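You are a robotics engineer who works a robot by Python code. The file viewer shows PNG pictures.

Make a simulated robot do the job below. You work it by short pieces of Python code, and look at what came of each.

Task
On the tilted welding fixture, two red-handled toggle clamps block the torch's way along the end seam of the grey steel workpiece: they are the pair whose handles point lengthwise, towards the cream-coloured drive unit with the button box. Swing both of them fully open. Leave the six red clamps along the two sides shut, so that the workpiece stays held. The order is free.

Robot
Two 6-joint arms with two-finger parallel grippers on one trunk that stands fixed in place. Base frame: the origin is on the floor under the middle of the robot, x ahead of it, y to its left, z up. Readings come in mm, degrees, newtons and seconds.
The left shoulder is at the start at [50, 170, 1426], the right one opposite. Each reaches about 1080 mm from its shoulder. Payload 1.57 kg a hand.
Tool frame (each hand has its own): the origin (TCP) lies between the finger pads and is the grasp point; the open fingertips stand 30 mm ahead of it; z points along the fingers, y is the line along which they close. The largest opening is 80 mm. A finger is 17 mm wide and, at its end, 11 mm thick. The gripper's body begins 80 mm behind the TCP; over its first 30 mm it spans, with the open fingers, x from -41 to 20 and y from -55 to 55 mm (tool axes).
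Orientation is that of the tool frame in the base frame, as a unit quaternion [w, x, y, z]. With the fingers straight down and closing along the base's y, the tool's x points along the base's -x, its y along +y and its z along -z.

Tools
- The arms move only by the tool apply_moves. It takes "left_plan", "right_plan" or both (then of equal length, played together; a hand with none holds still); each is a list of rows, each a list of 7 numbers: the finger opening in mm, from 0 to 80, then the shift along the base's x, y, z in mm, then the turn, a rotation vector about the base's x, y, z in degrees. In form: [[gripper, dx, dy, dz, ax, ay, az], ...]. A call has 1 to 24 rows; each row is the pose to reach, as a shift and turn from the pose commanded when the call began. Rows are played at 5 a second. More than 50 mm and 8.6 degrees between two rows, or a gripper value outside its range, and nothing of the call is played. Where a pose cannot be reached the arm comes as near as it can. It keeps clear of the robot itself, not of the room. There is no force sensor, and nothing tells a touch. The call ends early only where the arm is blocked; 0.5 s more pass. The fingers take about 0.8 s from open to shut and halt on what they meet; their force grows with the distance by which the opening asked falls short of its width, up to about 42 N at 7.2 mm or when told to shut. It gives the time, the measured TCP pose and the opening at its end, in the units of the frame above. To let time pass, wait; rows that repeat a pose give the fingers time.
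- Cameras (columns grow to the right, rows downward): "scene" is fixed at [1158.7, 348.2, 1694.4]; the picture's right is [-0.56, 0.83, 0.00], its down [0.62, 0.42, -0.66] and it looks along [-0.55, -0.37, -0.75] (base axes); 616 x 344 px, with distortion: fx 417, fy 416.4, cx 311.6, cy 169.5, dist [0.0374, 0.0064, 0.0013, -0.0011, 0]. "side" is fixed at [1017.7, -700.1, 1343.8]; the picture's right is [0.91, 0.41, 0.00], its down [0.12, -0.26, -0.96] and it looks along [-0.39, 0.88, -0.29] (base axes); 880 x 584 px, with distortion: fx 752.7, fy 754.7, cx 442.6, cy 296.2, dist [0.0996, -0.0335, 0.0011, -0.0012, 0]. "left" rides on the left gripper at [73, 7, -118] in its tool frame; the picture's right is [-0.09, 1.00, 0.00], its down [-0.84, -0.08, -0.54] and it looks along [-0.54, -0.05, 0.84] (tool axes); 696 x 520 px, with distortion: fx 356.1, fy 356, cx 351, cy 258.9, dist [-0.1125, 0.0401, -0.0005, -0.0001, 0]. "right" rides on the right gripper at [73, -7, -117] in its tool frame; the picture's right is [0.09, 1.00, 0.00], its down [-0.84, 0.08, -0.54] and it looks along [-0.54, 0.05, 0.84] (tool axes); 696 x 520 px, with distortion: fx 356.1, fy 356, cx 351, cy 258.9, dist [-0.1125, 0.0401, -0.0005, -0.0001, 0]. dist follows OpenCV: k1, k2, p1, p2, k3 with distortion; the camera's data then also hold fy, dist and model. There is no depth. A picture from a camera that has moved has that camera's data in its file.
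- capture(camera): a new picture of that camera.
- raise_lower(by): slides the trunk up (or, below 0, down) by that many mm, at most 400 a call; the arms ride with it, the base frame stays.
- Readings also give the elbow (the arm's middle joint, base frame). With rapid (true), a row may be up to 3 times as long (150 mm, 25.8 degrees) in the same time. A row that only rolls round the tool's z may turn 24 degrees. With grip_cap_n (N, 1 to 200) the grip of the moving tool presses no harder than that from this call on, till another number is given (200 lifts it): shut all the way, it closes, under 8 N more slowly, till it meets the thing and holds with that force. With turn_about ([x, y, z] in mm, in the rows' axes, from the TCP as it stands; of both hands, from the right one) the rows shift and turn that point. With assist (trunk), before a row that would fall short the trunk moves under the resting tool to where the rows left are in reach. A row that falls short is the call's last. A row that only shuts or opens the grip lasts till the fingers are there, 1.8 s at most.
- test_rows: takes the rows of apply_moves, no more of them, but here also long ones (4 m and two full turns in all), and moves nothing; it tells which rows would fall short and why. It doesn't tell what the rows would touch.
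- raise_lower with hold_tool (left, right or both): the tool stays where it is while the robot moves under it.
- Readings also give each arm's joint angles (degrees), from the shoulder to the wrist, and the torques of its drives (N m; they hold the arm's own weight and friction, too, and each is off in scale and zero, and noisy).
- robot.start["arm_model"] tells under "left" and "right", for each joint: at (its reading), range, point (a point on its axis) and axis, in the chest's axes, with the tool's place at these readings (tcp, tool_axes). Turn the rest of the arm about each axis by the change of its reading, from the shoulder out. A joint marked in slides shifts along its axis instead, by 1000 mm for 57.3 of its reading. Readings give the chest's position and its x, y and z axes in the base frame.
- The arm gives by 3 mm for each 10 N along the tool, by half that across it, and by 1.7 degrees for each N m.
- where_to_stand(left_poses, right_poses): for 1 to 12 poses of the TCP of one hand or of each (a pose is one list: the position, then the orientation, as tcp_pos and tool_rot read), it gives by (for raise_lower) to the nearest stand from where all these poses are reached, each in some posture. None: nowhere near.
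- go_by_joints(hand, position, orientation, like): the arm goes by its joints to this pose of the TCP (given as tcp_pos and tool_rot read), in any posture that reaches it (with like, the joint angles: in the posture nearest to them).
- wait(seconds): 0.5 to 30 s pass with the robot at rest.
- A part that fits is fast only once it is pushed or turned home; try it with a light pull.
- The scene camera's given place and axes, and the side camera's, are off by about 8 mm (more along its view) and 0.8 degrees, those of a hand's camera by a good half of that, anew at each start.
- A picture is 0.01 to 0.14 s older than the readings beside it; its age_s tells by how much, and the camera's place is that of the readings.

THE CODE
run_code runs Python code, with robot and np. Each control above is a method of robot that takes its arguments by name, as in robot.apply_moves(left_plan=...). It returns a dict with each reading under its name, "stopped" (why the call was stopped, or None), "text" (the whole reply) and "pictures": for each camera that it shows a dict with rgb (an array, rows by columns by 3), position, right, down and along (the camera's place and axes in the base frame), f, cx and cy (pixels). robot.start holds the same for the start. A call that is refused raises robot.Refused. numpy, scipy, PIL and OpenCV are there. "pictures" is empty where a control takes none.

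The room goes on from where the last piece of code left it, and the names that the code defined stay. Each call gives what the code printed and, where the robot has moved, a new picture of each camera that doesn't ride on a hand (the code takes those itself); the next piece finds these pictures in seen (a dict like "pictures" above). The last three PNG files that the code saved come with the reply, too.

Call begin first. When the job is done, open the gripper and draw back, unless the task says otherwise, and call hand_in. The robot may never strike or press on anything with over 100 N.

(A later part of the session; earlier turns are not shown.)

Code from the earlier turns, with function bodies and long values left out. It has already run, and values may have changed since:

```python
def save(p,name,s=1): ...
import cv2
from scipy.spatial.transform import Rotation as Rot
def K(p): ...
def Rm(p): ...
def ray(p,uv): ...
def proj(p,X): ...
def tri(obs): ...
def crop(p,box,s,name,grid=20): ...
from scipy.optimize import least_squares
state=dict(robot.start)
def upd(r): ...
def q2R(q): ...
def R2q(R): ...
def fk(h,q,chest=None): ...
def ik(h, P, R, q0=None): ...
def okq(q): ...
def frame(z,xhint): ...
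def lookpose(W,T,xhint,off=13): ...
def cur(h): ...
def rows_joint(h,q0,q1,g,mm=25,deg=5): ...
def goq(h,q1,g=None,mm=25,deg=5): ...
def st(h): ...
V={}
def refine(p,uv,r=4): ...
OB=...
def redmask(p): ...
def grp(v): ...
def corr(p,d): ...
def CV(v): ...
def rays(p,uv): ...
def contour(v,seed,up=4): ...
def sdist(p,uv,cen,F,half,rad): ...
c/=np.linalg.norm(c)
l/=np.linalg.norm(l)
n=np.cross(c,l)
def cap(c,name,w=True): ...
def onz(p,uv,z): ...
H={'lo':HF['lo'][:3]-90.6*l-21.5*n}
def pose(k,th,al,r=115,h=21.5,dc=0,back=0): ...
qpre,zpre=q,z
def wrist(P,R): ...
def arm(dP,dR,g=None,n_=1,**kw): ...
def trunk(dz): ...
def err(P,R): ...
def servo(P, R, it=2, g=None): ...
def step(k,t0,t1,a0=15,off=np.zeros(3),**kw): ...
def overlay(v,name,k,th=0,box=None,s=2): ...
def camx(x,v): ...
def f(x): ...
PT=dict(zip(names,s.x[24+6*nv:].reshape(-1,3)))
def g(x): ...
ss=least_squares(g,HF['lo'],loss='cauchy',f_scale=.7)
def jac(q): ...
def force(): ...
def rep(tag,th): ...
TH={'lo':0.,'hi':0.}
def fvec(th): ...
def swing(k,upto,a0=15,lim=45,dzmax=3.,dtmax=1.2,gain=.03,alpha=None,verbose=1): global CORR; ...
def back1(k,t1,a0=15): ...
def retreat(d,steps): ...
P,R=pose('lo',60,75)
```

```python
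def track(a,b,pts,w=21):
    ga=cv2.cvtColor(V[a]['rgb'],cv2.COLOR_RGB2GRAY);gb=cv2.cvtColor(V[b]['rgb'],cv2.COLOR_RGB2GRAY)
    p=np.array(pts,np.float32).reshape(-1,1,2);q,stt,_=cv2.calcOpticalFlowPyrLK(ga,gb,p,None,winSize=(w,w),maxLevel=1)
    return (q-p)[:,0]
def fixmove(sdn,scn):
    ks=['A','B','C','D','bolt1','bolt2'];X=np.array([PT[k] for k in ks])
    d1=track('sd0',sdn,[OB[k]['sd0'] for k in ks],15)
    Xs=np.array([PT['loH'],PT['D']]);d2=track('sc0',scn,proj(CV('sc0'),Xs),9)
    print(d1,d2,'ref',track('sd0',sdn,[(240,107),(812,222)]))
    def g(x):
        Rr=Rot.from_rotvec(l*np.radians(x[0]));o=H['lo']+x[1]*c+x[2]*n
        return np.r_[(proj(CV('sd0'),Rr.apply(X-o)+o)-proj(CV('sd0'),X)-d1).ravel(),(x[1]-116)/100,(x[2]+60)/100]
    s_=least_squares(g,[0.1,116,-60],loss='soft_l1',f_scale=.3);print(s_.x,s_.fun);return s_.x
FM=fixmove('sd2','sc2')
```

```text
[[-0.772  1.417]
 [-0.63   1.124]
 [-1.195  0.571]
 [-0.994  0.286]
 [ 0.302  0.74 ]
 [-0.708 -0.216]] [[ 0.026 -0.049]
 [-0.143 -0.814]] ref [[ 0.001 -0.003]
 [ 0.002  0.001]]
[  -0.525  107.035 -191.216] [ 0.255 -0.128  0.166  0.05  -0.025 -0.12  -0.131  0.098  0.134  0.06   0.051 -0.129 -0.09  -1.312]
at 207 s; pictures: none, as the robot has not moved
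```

```python
Rr=Rot.from_rotvec(l*np.radians(FM[0]));o=H['lo']+FM[1]*c+FM[2]*n
Hold=dict(H);c_old,n_old=c.copy(),n.copy()
H={k:Rr.apply(v-o)+o for k,v in H.items()};c=Rr.apply(c);n=Rr.apply(n);F0=np.array([l,c,n]).T
print({k:(H[k]-Hold[k])@F0 for k in H},c)
trunk(110)
P,R=pose('hi',0,15);qh,zh,e=ik('right',P+75*l,R,[-30,0,10,10,-60,-60,0.]);print(qh,zh,e)
ps=rows_joint('right',np.array(state['right_joint angles']),qh,56);print(np.array([p for p,_ in ps])[::3])
r=goq('right',qh,g=56,mm=25,deg=5);st('right')
trunk(zh+50-state['chest position'][2]);st('right')
cap('right','R13');overlay('R13','a.png','hi',0)
```

```text
{'lo': array([-0.   , -1.758, -0.973]), 'hi': array([ 0.   , -1.748,  1.154])} [0.526 0.529 0.666]
[-33.872   0.     12.293  12.293 -78.069 -69.025 -51.591] 1091.8534632930262 1.6432177452773668e-13
[[ 802.773 -128.254 1142.805]
 [ 817.526 -105.079 1127.392]
 [ 832.965  -82.901 1118.913]
 [ 849.272  -59.913 1118.144]
 [ 866.106  -34.162 1125.49 ]
 [ 882.584   -3.74  1140.948]
 [ 897.313   33.028 1164.099]
 [ 908.485   77.413 1194.115]
 [ 914.009  130.138 1229.797]]
right tcp [917.4, 168.6, 1252.9] q [-33.7, 0.0, 12.3, 12.2, -78.0, -68.7, -51.5] gap 55.8 tq [0.12, -0.02, -0.15, -0.2, -0.99, 0.16, 0.01] chest [1.5, 1.1, 1296.5] t 215.1
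right tcp [917.0, 169.0, 1099.8] q [-33.7, 0.0, 12.3, 12.2, -77.9, -68.7, -51.6] gap 55.8 tq [0.37, 0.0, -0.2, 0.26, -0.85, 0.16, -0.05] chest [0.5, 2.2, 1142.6] t 217.4
at 218 s; pictures: scene, side, a.png
```

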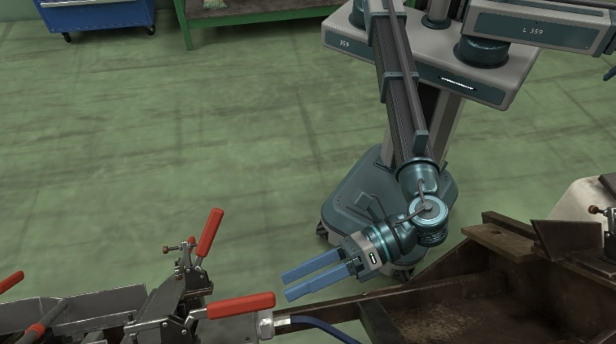

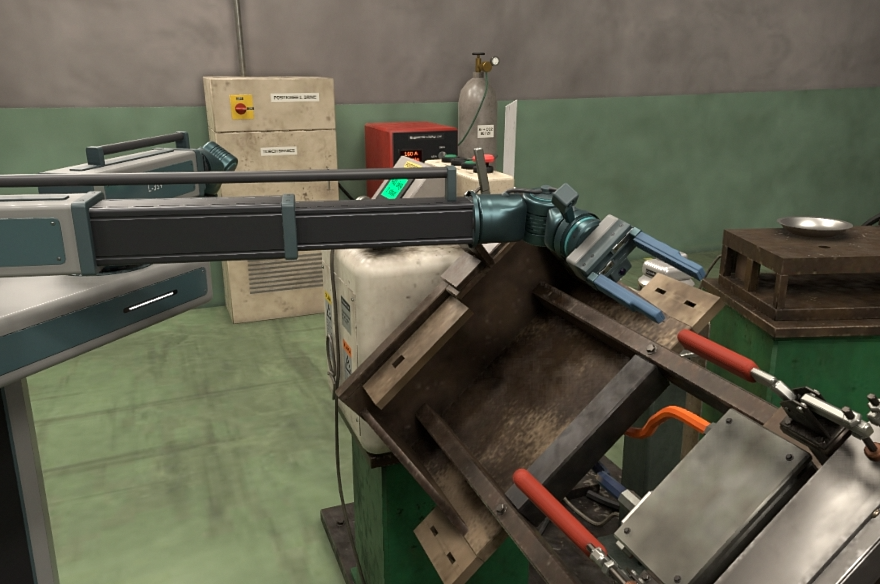

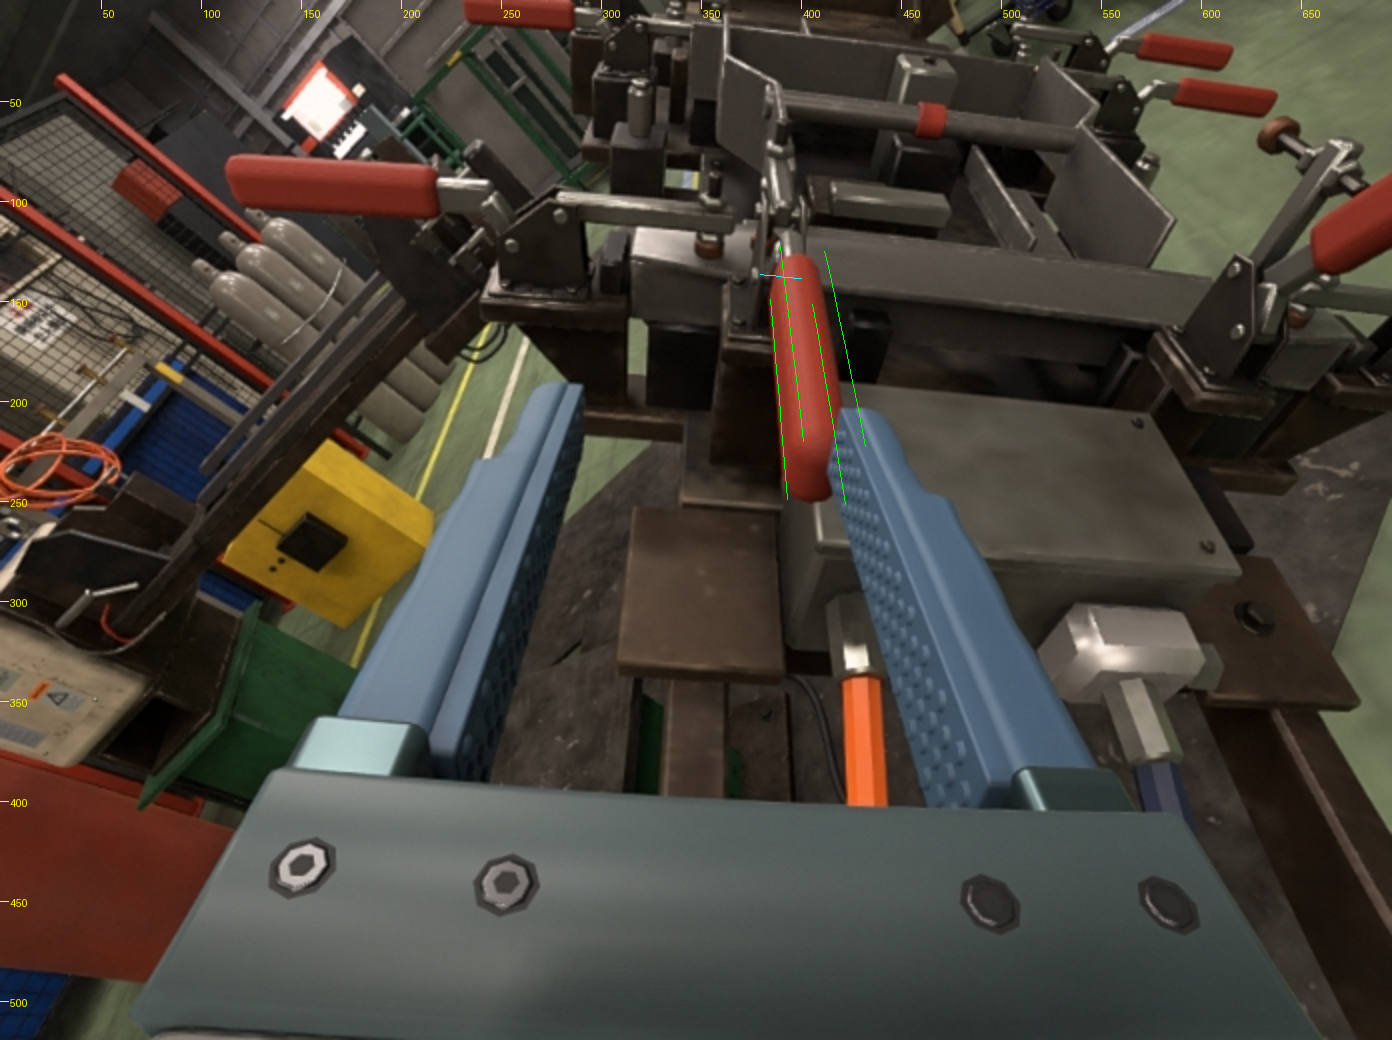

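```python
H['hi']=H['hi']+2*c
P,R=pose('hi',0,15);servo(P+75*l,R);st('right')
cap('right','R14');overlay('R14','a.png','hi',0)
arm(-75*l,np.eye(3),n_=7);print(force());servo(P,R,it=1);st('right')
cap('right','R15');overlay('R15','b.png','hi',0)
def fitc(k,seeds,th=0):
    cs={v:contour(v,s_) for v,s_ in seeds.items()}
    def g(x):
        Fr=F0@Rot.from_rotvec([0,-np.radians(th),0]).as_matrix()
        return np.concatenate([sdist(CV(v),cs[v],H[k]+Fr@(np.array([90.6,0,21.2])+x),Fr,ss.x[3:6],ss.x[6]) for v in cs])
    s_=least_squares(g,np.ones(3)*.1,loss='cauchy',f_scale=.7);return s_.x,np.median(np.abs(s_.fun))
print(fitc('hi',{'R14':(358,130),'R15':(352,220)}));print(fitc('hi',{'R15':(352,220)}))
```

```text
servo err [-0.617  2.353 -0.479] [-0.266  0.12  -0.262]
right tcp [917.0, 171.3, 1051.0] q [-33.9, 0.0, 12.4, 12.3, -78.1, -69.2, -51.5] gap 55.8 tq [0.11, 0.01, -0.13, -0.11, -0.93, 0.08, -0.02] chest [0.4, 0.5, 1092.8] t 221.4
(array([-0.31 , -0.071,  0.778]), array([ 0.038, -0.026, -0.001]))
servo err [-0.5    2.036 -0.979] [0.052 0.052 0.286]
right tcp [970.3, 118.1, 1050.5] q [-28.8, 0.0, 12.8, 12.8, -77.4, -63.8, -52.8] gap 55.8 tq [0.46, 0.0, 0.34, -0.12, -0.81, 0.19, -0.04] chest [0.5, 0.4, 1092.8] t 224.2
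(array([-0.725,  0.203, -1.661]), np.float64(0.7481042029579092))
(array([-1.528, -0.715, -2.551]), np.float64(0.1564779757355934))
at 225 s; pictures: scene, side, a.png, b.png
```

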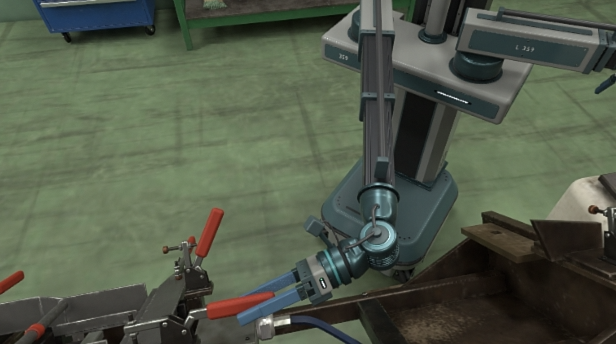

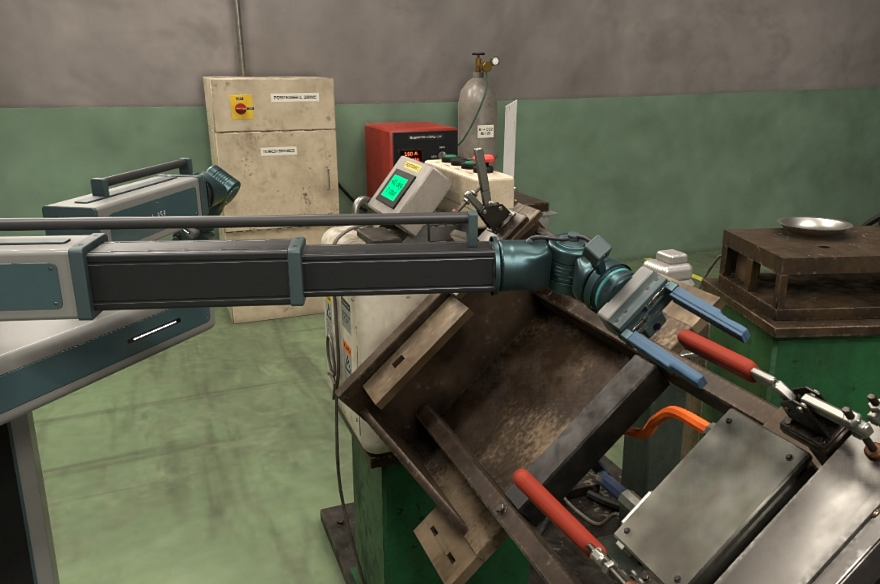

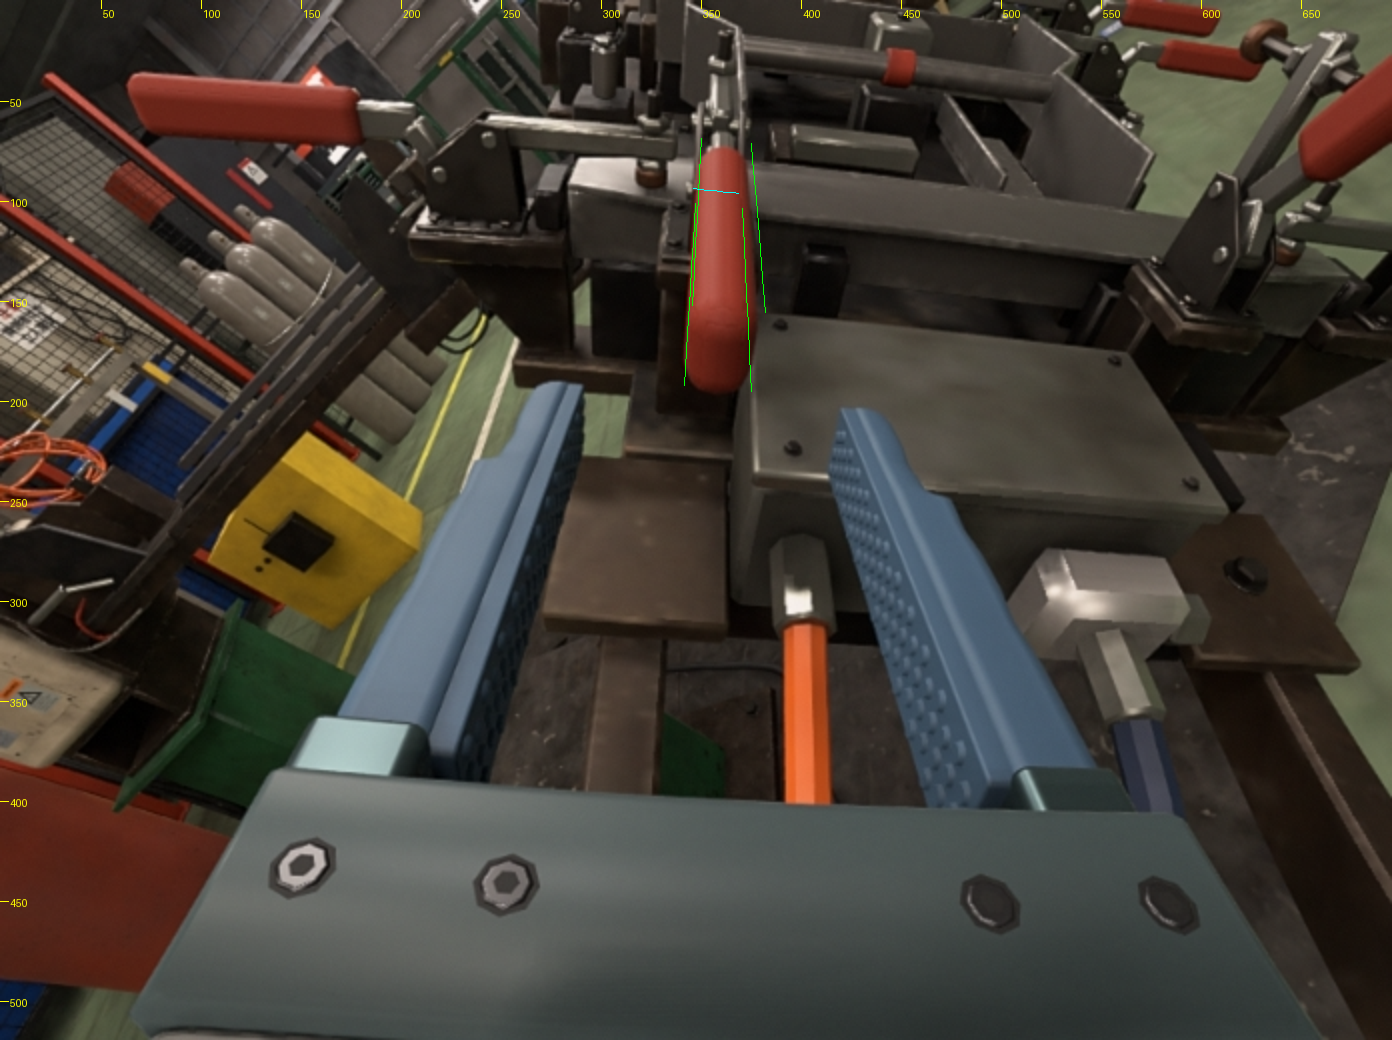

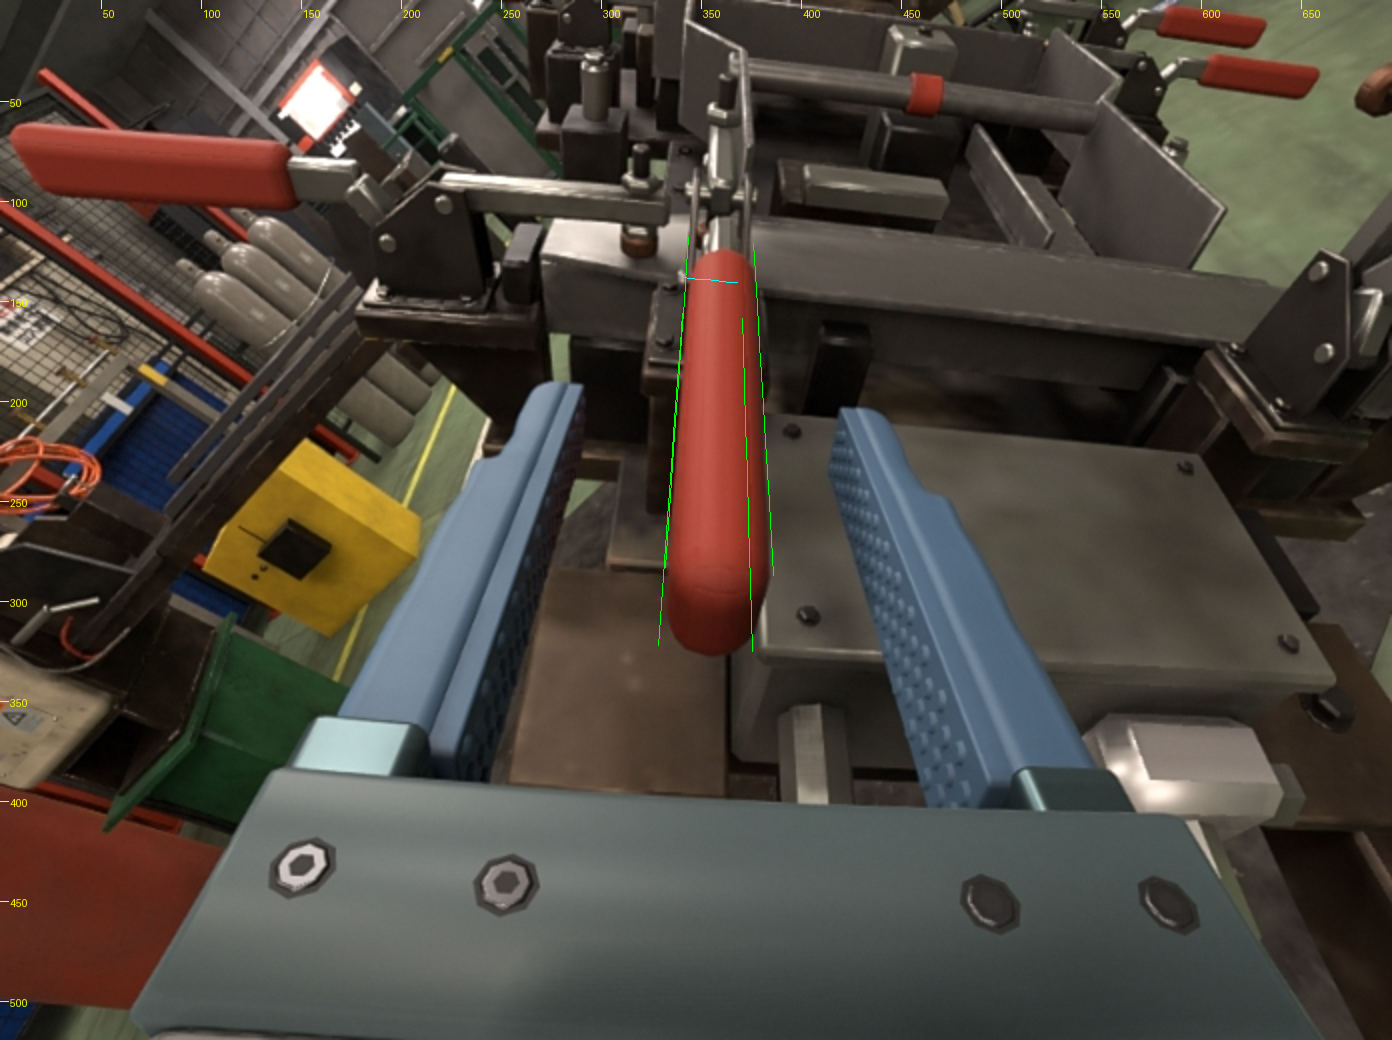

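```python
d=-1.6*c-1.5*l
trunk(d[2]);arm([d[0],d[1],0],np.eye(3),g=26)
arm(np.zeros(3),np.eye(3),g=0,grip_cap_n=35);upd(robot.wait(seconds=.7));st('right');v=rep('grip',0)
CORR=np.zeros(3)
if np.linalg.norm(v)<25:
    print(swing('hi',10,lim=25,dzmax=3))
cap('right','R16');overlay('R16','a.png','hi',TH['hi'])
```

```text
right tcp [970.7, 115.6, 1051.0] q [-28.7, 0.0, 12.8, 12.8, -77.2, -63.9, -53.0] gap 16.8 tq [-0.92, 0.0, -0.72, -0.67, 0.33, 0.0, 0.14] chest [0.1, 0.2, 1092.8] t 228.4
grip F tan,c,rad [-3.9 -3.8  0.6] Mc -0.02 [-0.92, 0.0, -0.72, -0.67, 0.33, 0.0, 0.14] gap 16.8 [970.7, 115.6, 1051.0]
  0.7 meas   0.2 r 116.7 c -0.7 [-5. -8. -0.] [6. 4. 1.] avg [ 0.6 -2.3  0.1] Mc 0.10 16.8
  1.4 meas   1.4 r 116.0 c -1.0 [ 3. -1. -1.] [ 4.  0. -1.] avg [ 3.7 -0.3 -1. ] Mc 0.13 16.8
  2.1 meas   1.4 r 116.1 c -1.6 [ 2. -4. -1.] [ 1. -2. -1.] avg [ 1.8 -3.1 -0.9] Mc 0.10 16.8
  2.8 meas   2.7 r 116.2 c -0.3 [-2. -7. -1.] [6. 3. 1.] avg [ 1.9 -1.7 -0.3] Mc 0.08 16.8
  3.5 meas   3.3 r 115.9 c -1.2 [ 4.  0. -1.] [9. 7. 1.] avg [ 6.3  3.7 -0.1] Mc 0.09 16.8
  4.3 meas   3.6 r 116.5 c -1.5 [ 7.  2. -0.] [6. 4. 2.] avg [6.7 3.3 0.8] Mc 0.05 16.8
  5.0 meas   4.2 r 117.0 c -1.5 [ 5.  0. -0.] [ 6.  3. -1.] avg [ 5.3  1.7 -0.5] Mc 0.15 16.8
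  5.7 meas   5.2 r 116.3 c -1.1 [ 4. -1. -1.] [ 5.  1. -1.] avg [ 4.6  0.  -0.7] Mc 0.15 16.8
  6.4 meas   6.1 r 116.2 c -0.6 [ 4. -2. -0.] [ 5.  2. -0.] avg [ 4.6 -0.  -0.4] Mc 0.14 16.8
  7.2 meas   6.6 r 116.6 c -1.8 [ 2. -4. -1.] [ 3. -0. -1.] avg [ 2.4 -2.1 -0.7] Mc 0.13 16.8
  7.9 meas   7.4 r 116.4 c  0.0 [ 2. -4. -1.] [ 3. -2. -1.] avg [ 2.3 -3.  -0.7] Mc 0.08 16.8
  8.6 meas   8.1 r 116.2 c  0.4 [ 1. -6. -1.] [ 2.  1. -0.] avg [ 1.6 -2.2 -0.3] Mc -0.04 16.8
  9.4 meas   9.4 r 115.2 c -2.3 [ 0. -1. -2.] [ 2.  2. -1.] avg [ 1.3  0.6 -1.3] Mc -0.02 16.8
 10.0 meas   9.5 r 117.5 c -1.0 [-0. -2. -1.] [0. 1. 1.] avg [ 0.1 -0.2 -0.1] Mc -0.05 16.8
ok
at 245 s; pictures: scene, side, a.png
```

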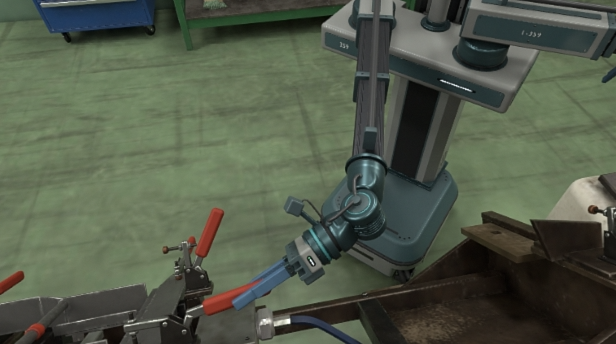

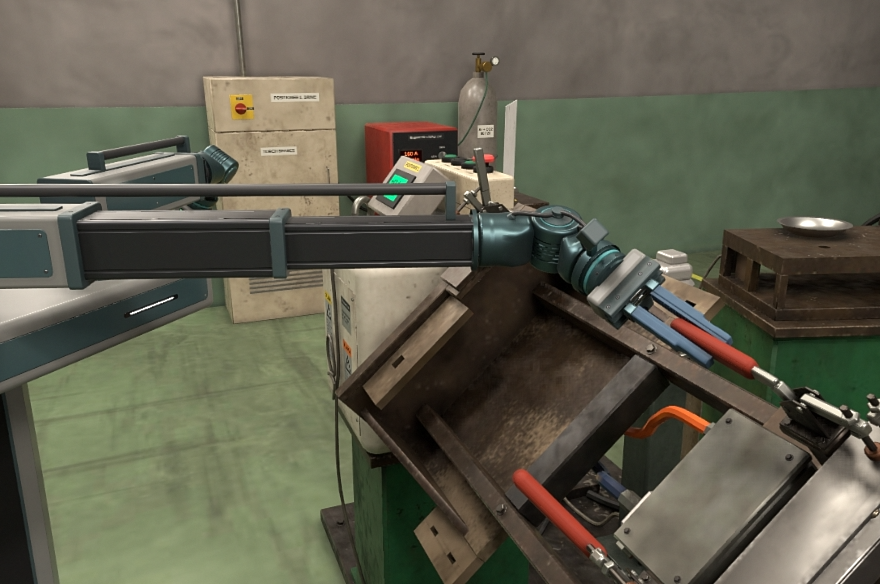

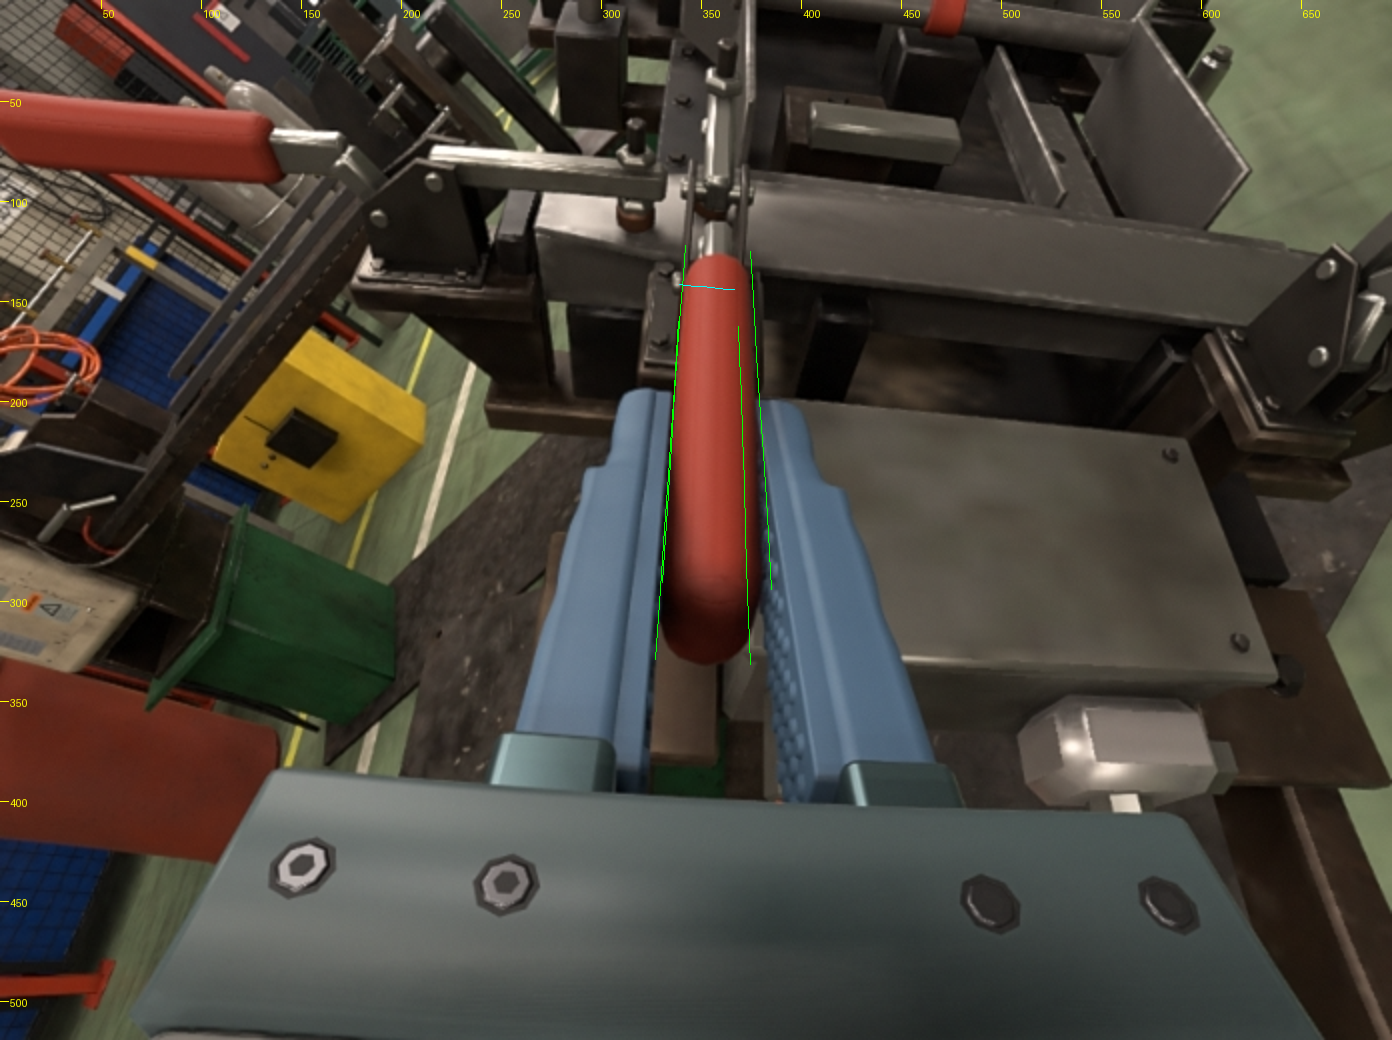

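```python
res=swing('hi',52,lim=17,dzmax=3.3,verbose=3);print(res)
if res=='ok': print(swing('hi',68,lim=17,dzmax=3,dtmax=.8))
cap('right','R17');overlay('R17','a.png','hi',60)
cap('scene','sc3');overlay('sc3','b.png','hi',60,box=(110,160,300,344),s=5)
```

```text
10.8 meas  10.3 r 115.6 c -1.2 [-1. -1. -1.] [1. 2. 2.] avg [0.1 0.7 0.4] Mc 0.00 16.8
 13.3 meas  12.5 r 116.0 c -1.4 [-3. -2. -0.] [0. 1. 1.] avg [-1.3 -0.4  0.5] Mc 0.19 16.8
 15.9 meas  15.3 r 116.5 c -1.4 [-1. -2. -2.] [ 2.  1. -1.] avg [ 0.3 -0.1 -1.4] Mc 0.14 16.8
 18.5 meas  18.2 r 116.5 c -1.5 [-1. -3. -2.] [ 2.  4. -0.] avg [ 0.2  0.6 -1.1] Mc 0.07 16.8
 21.2 meas  20.6 r 115.4 c -2.8 [-1. -0. -1.] [1. 3. 2.] avg [0.3 1.4 0.1] Mc -0.07 16.8
 24.0 meas  23.7 r 117.0 c -2.6 [-1. -4. -0.] [3. 5. 1.] avg [0.9 0.3 0.3] Mc 0.07 16.8
 26.9 meas  27.0 r 116.4 c -1.7 [-1. -5. -1.] [2. 2. 2.] avg [ 0.7 -1.7  0.1] Mc 0.02 16.8
 29.9 meas  29.8 r 116.8 c -2.7 [-1. -5. -1.] [2. 4. 3.] avg [ 0.5 -0.6  0.9] Mc -0.06 16.8
 33.1 meas  33.3 r 117.3 c -2.6 [-1. -5. -2.] [4. 5. 1.] avg [ 1.8 -0.1 -0.3] Mc 0.14 16.8
 36.5 meas  36.3 r 117.6 c -3.1 [ 1. -2. -3.] [3. 3. 0.] avg [ 2.1  0.6 -1.2] Mc 0.14 16.8
 40.1 meas  39.8 r 116.5 c -1.5 [-0. -3. -2.] [4. 8. 3.] avg [2.1 2.8 0.5] Mc -0.00 16.8
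 43.7 meas  43.5 r 116.2 c -3.4 [ 2.  1. -1.] [5. 9. 5.] avg [3.8 5.1 1.9] Mc -0.19 16.8
 47.3 meas  47.2 r 116.5 c -3.5 [ 2. -2. -2.] [5. 6. 4.] avg [3.7 2.3 1. ] Mc 0.07 16.8
 50.9 meas  50.3 r 117.3 c -2.4 [ 1. -0. -1.] [5. 6. 2.] avg [3.1 3.1 0.5] Mc 0.11 16.8
ok
 52.8 meas  52.1 r 117.4 c -3.3 [ 2. -2. -3.] [4. 6. 3.] avg [ 3.3  1.9 -0. ] Mc 0.10 16.8
 53.6 meas  53.4 r 116.6 c -2.2 [ 2.  1. -1.] [5. 9. 5.] avg [3.4 5.3 1.9] Mc 0.03 16.8
 54.4 meas  53.7 r 117.0 c -4.0 [2. 3. 0.] [4. 7. 3.] avg [2.8 5.2 1.9] Mc 0.13 16.8
 55.2 meas  54.2 r 117.9 c -3.3 [ 2.  1. -0.] [ 2.  1. -0.] avg [ 1.8  1.3 -0.2] Mc 0.15 16.8
 56.0 meas  55.6 r 117.2 c -3.2 [ 1. -4. -4.] [5. 7. 3.] avg [ 3.   1.4 -0.3] Mc 0.04 16.8
 56.8 meas  56.0 r 117.3 c -2.5 [ 2.  0. -2.] [ 1. -1. -1.] avg [ 1.6 -0.1 -1.6] Mc 0.12 16.8
 57.6 meas  57.8 r 116.5 c -3.1 [ 1. -1. -2.] [4. 6. 3.] avg [2.4 2.6 0.7] Mc 0.08 16.8
 58.4 meas  58.1 r 116.9 c -1.8 [ 2.  1. -1.] [4. 6. 3.] avg [2.7 3.6 1.1] Mc 0.14 16.8
 59.2 meas  58.1 r 116.0 c -4.2 [2. 2. 0.] [4. 7. 4.] avg [3.1 4.8 2.2] Mc 0.12 16.8
 60.0 meas  59.3 r 116.5 c -3.3 [2. 3. 1.] [ 2.  1. -0.] avg [2.2 2.1 0.2] Mc 0.01 16.8
 60.8 meas  60.2 r 117.4 c -3.4 [4. 3. 1.] [4. 3. 1.] avg [4.3 2.6 0.6] Mc 0.11 16.8
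 61.6 meas  60.2 r 117.4 c -3.4 [8. 5. 1.] [12. 14.  8.] avg [9.8 9.3 4.8] Mc 0.31 16.8
 62.4 meas  60.2 r 117.4 c -3.4 [13. 14.  6.] [12. 13.  9.] avg [12.8 13.5  7.3] Mc 0.37 17.0
 63.2 meas  60.3 r 117.5 c -3.4 [15. 11.  5.] [18. 20. 12.] avg [16.5 15.3  8.7] Mc 0.31 16.9
 64.0 meas  60.4 r 117.6 c -3.4 [21. 27. 20.] [20. 17.  9.] avg [20.2 22.1 14.5] Mc 0.25 17.1
force
at 313 s; pictures: scene, side, a.png, b.png
```

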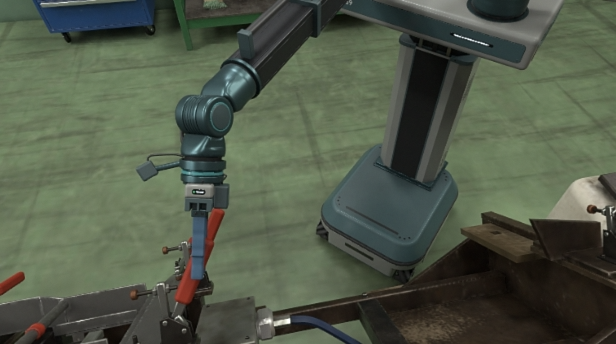

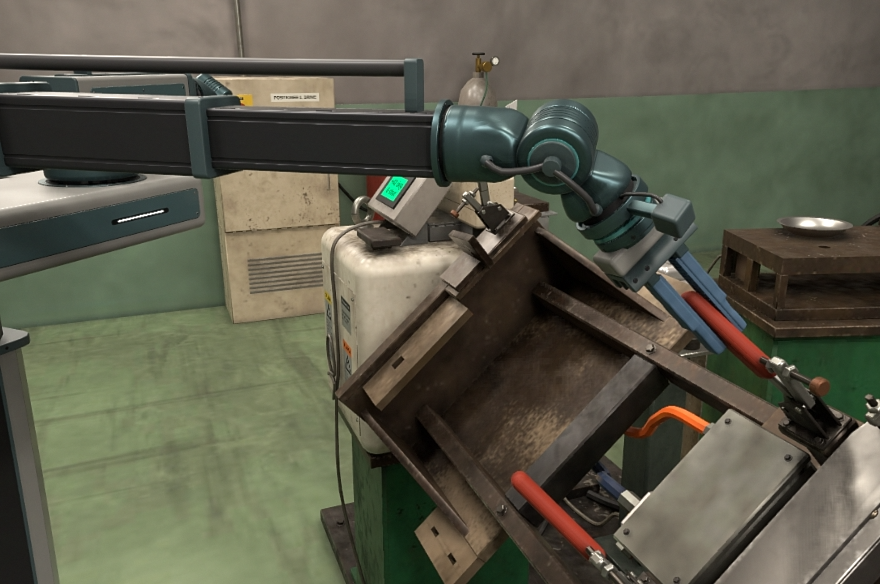

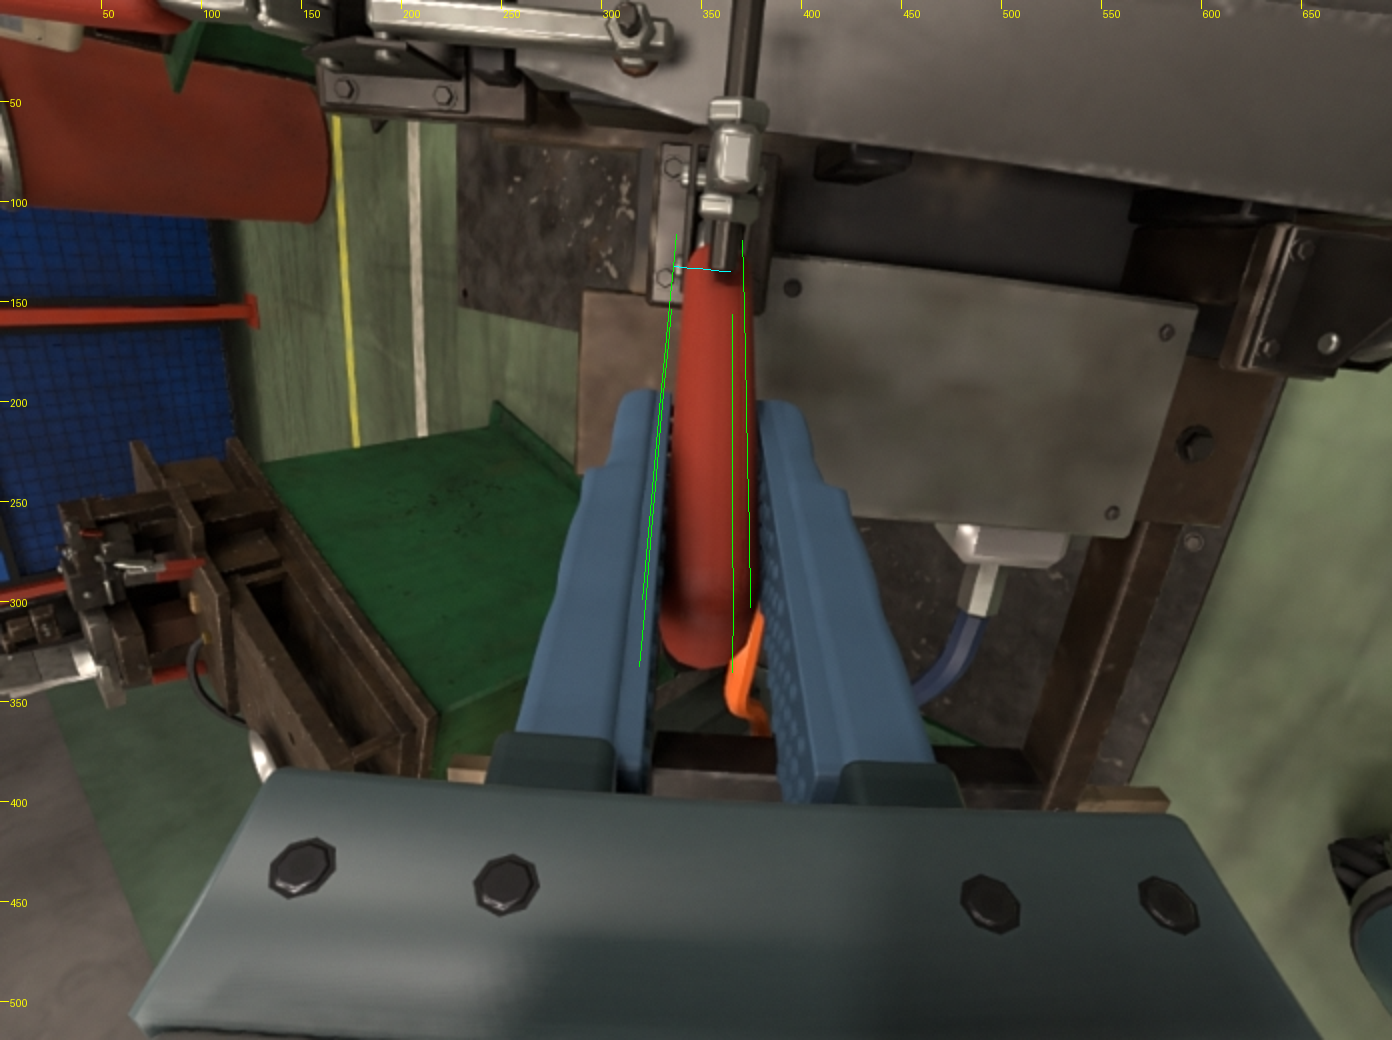

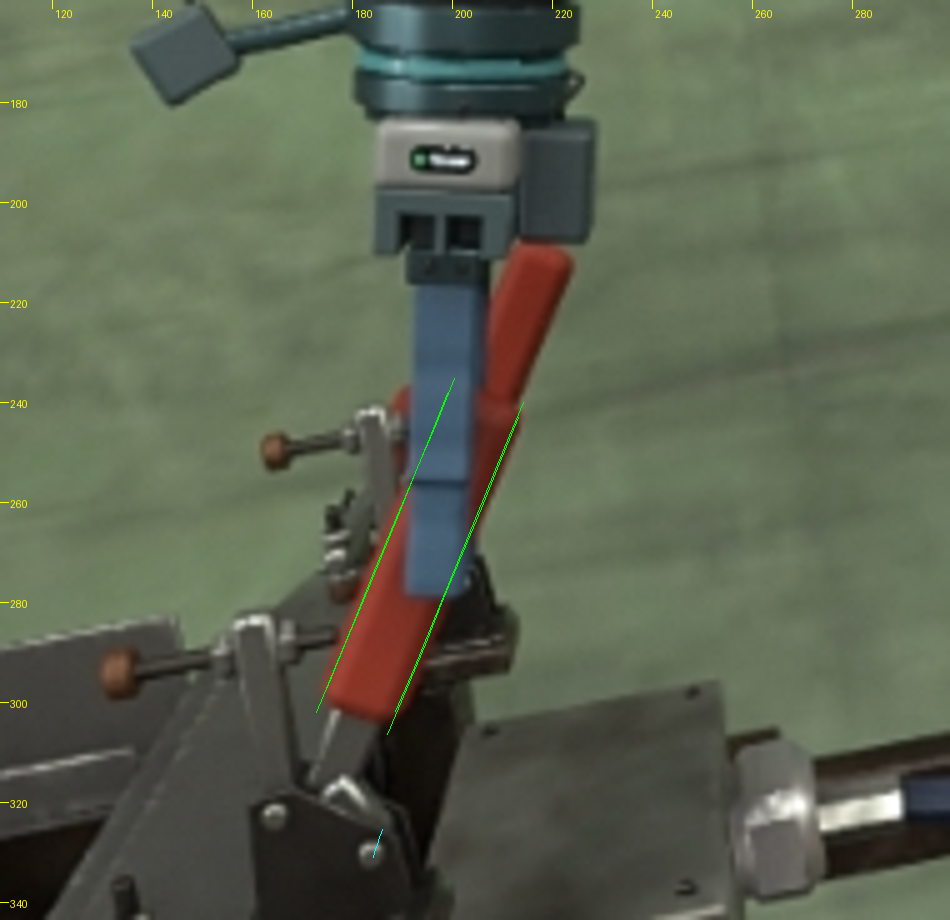

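```python
back1('hi',62)
arm(np.zeros(3),np.eye(3),g=56);upd(robot.wait(seconds=.5));st('right')
P,R=pose('hi',60,75)
retreat(-R[:,2]*110,8);st('right')
arm(np.zeros(3),np.eye(3),g=80,grip_cap_n=200)
cap('right','R18');overlay('R18','a.png','hi',60)
cap('scene','sc4');overlay('sc4','b.png','hi',60,box=(110,160,300,344),s=5)
cap('side','sd4');crop(V['sd4'],(360,140,470,250),8,'c.png',0)
fixmove('sd4','sc4')
```

```text
[ 6.043 -0.569 -1.659]
right tcp [983.8, 15.8, 1117.8] q [-8.3, 0.0, 11.6, 11.5, 16.9, -48.2, -128.2] gap 56.0 tq [0.1, -0.01, 0.06, 0.04, 0.2, 0.69, -0.01] chest [0.6, -0.1, 1275.4] t 315.7
[ 0.5 -0.1 -1.2] [ 0.5 -0.3  0.6] [ 0.2 -0.2  0.3] [ 0.2 -0.3  1.1] [ 0.4 -0.1 -0.3] [ 0.  -0.4  0.1] [ 0.6 -0.3  0.5] [ 0.5 -0.2 -0.5] right tcp [912.7, -13.9, 1196.2] q [-6.8, 0.0, 9.4, 9.4, 18.2, -48.6, -130.1] gap 56.0 tq [0.27, 0.0, 0.4, 0.46, 0.21, 0.62, -0.01] chest [0.7, 0.7, 1354.5] t 327.2
[[-1.41   3.675]
 [-1.267  2.469]
 [-2.244  1.021]
 [-2.366  0.921]
 [ 0.531  1.54 ]
 [-1.564 -0.506]] [[-15.651  16.158]
 [ 10.226 -30.941]] ref [[ 0.004 -0.005]
 [-0.008 -0.001]]
[  -1.024  103.983 -209.308] [ 0.161 -0.939  0.141  0.019 -0.382  0.079 -0.053  0.028  0.15   0.161  0.11  -0.023 -0.12  -1.493]
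at 330 s; pictures: scene, side, a.png, b.png, c.png
```

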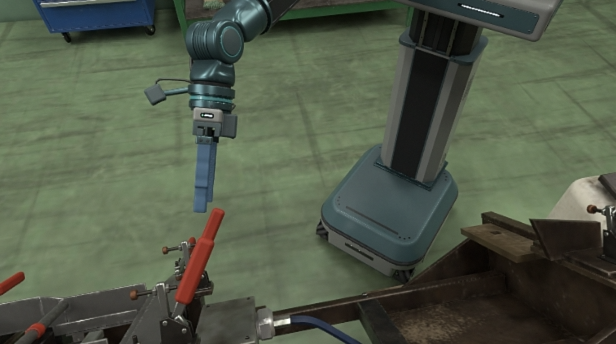

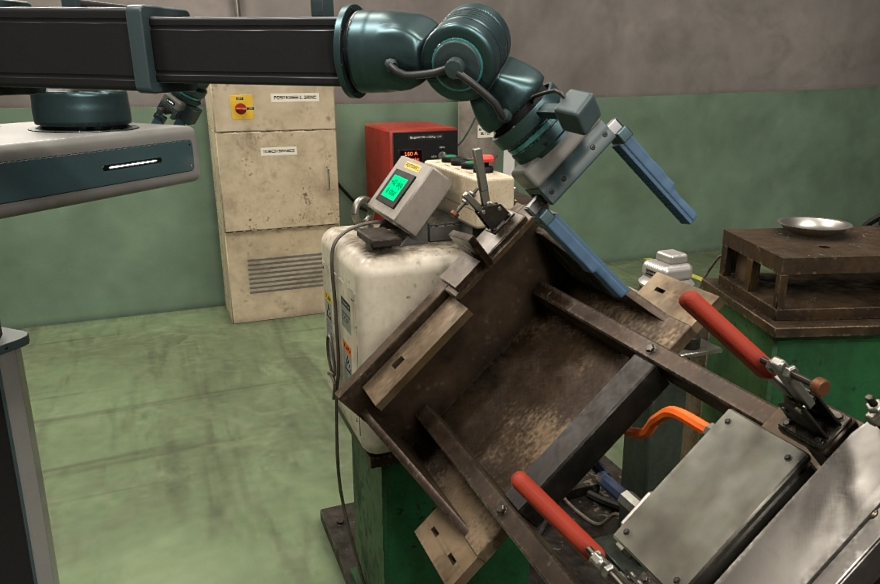

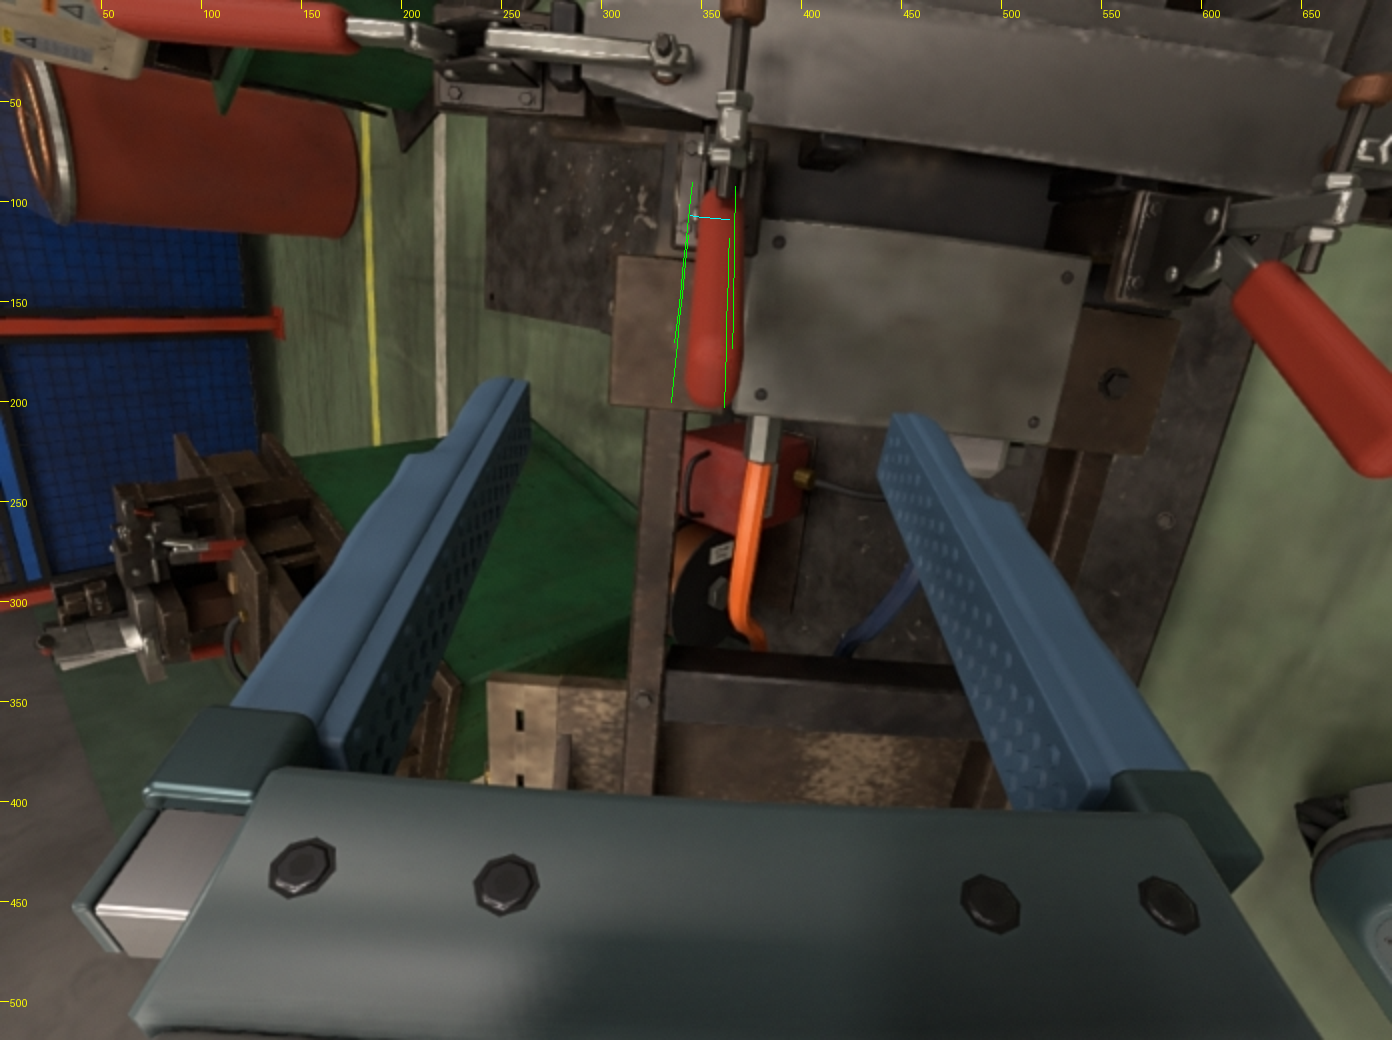

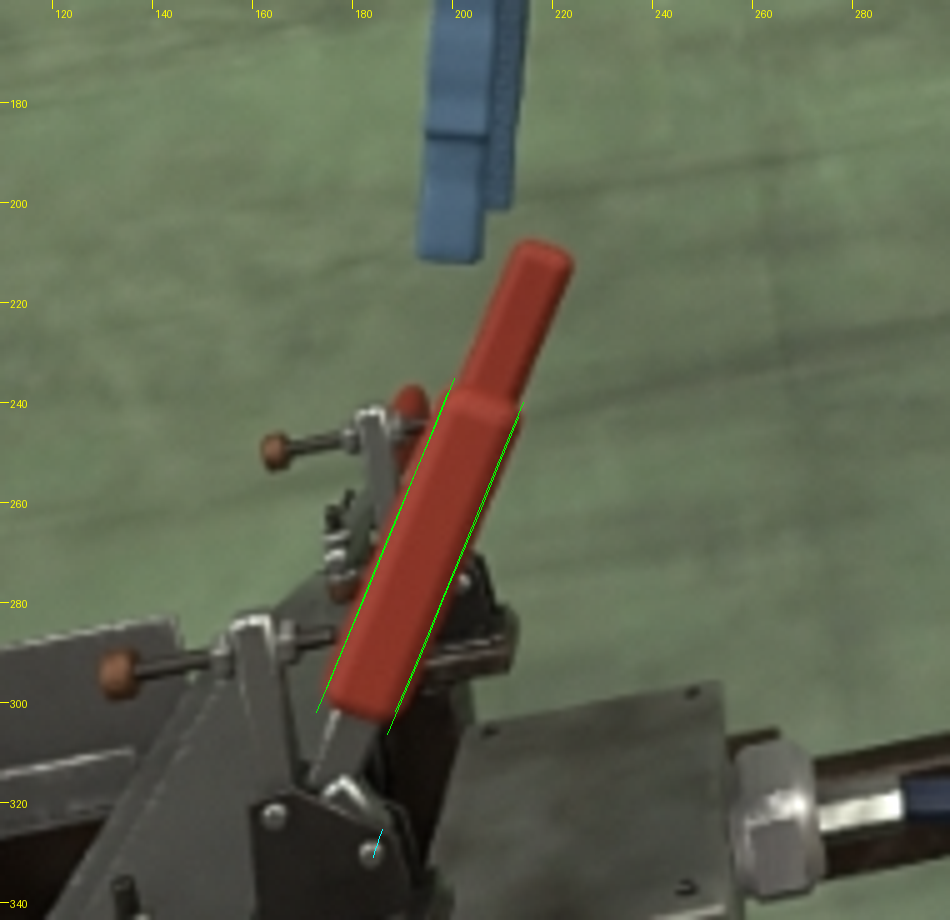

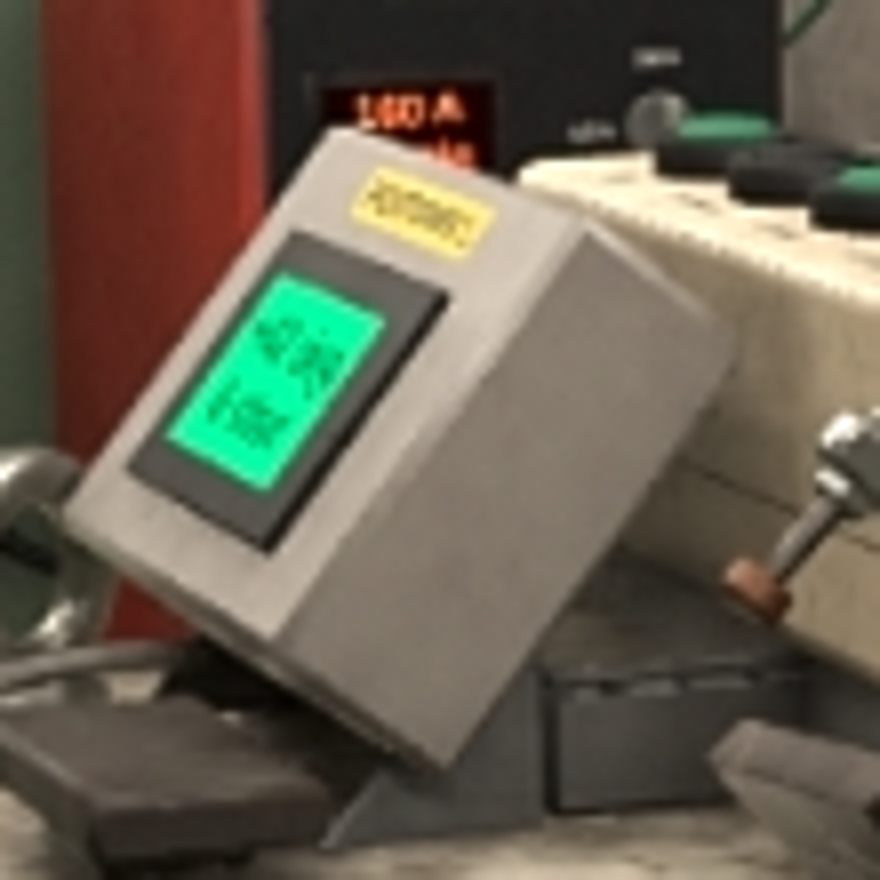

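```python
trunk(1427-state['chest position'][2])
r=goq('right',qpre,g=80,mm=25,deg=5);st('right')
upd(robot.wait(seconds=20))
cap('right','R19');crop(V['R19'],(100,0,696,400),2.3,'a.png',0)
r=goq('left',[102,0,.5,.5,35,-90,-90],mm=35,deg=7)
cap('left','L8');save(V['L8'],'b.png',1.5)
cap('scene','sc5');cap('side','sd5');crop(V['sc5'],(110,160,300,344),5,'c.png',0)
fixmove('sd5','sc5')
print('handles moved px',track('sd4','sd5',[(688,297),(820,385),(519,478)],15),track('sc4','sc5',[(218,211),(133,294),(165,250)],9))
```

```text
right tcp [797.3, 46.0, 1384.0] q [-30.6, 0.0, 7.5, 7.5, -77.7, -65.9, -52.5] gap 79.6 tq [0.32, -0.02, 0.11, 0.23, -1.0, 0.01, 0.01] chest [0.9, 0.6, 1426.3] t 335.2
[[-1.444  3.337]
 [-1.329  2.564]
 [-2.236  1.043]
 [-2.393  0.95 ]
 [ 0.525  1.539]
 [-1.553 -0.512]] [[-15.379  15.568]
 [ -0.237  -1.85 ]] ref [[-0.017 -0.002]
 [ 0.011 -0.003]]
[  -1.033  104.193 -210.59 ] [ 0.17  -0.557  0.18  -0.036 -0.428  0.087 -0.061  0.025  0.153  0.19   0.076 -0.009 -0.118 -1.506]
handles moved px [[0.043 0.195]
 [0.013 0.012]
 [0.404 0.134]] [[-0.085  0.233]
 [ 0.022 -0.019]
 [-0.01   0.025]]
at 360 s; pictures: scene, side, a.png, b.png, c.png
```

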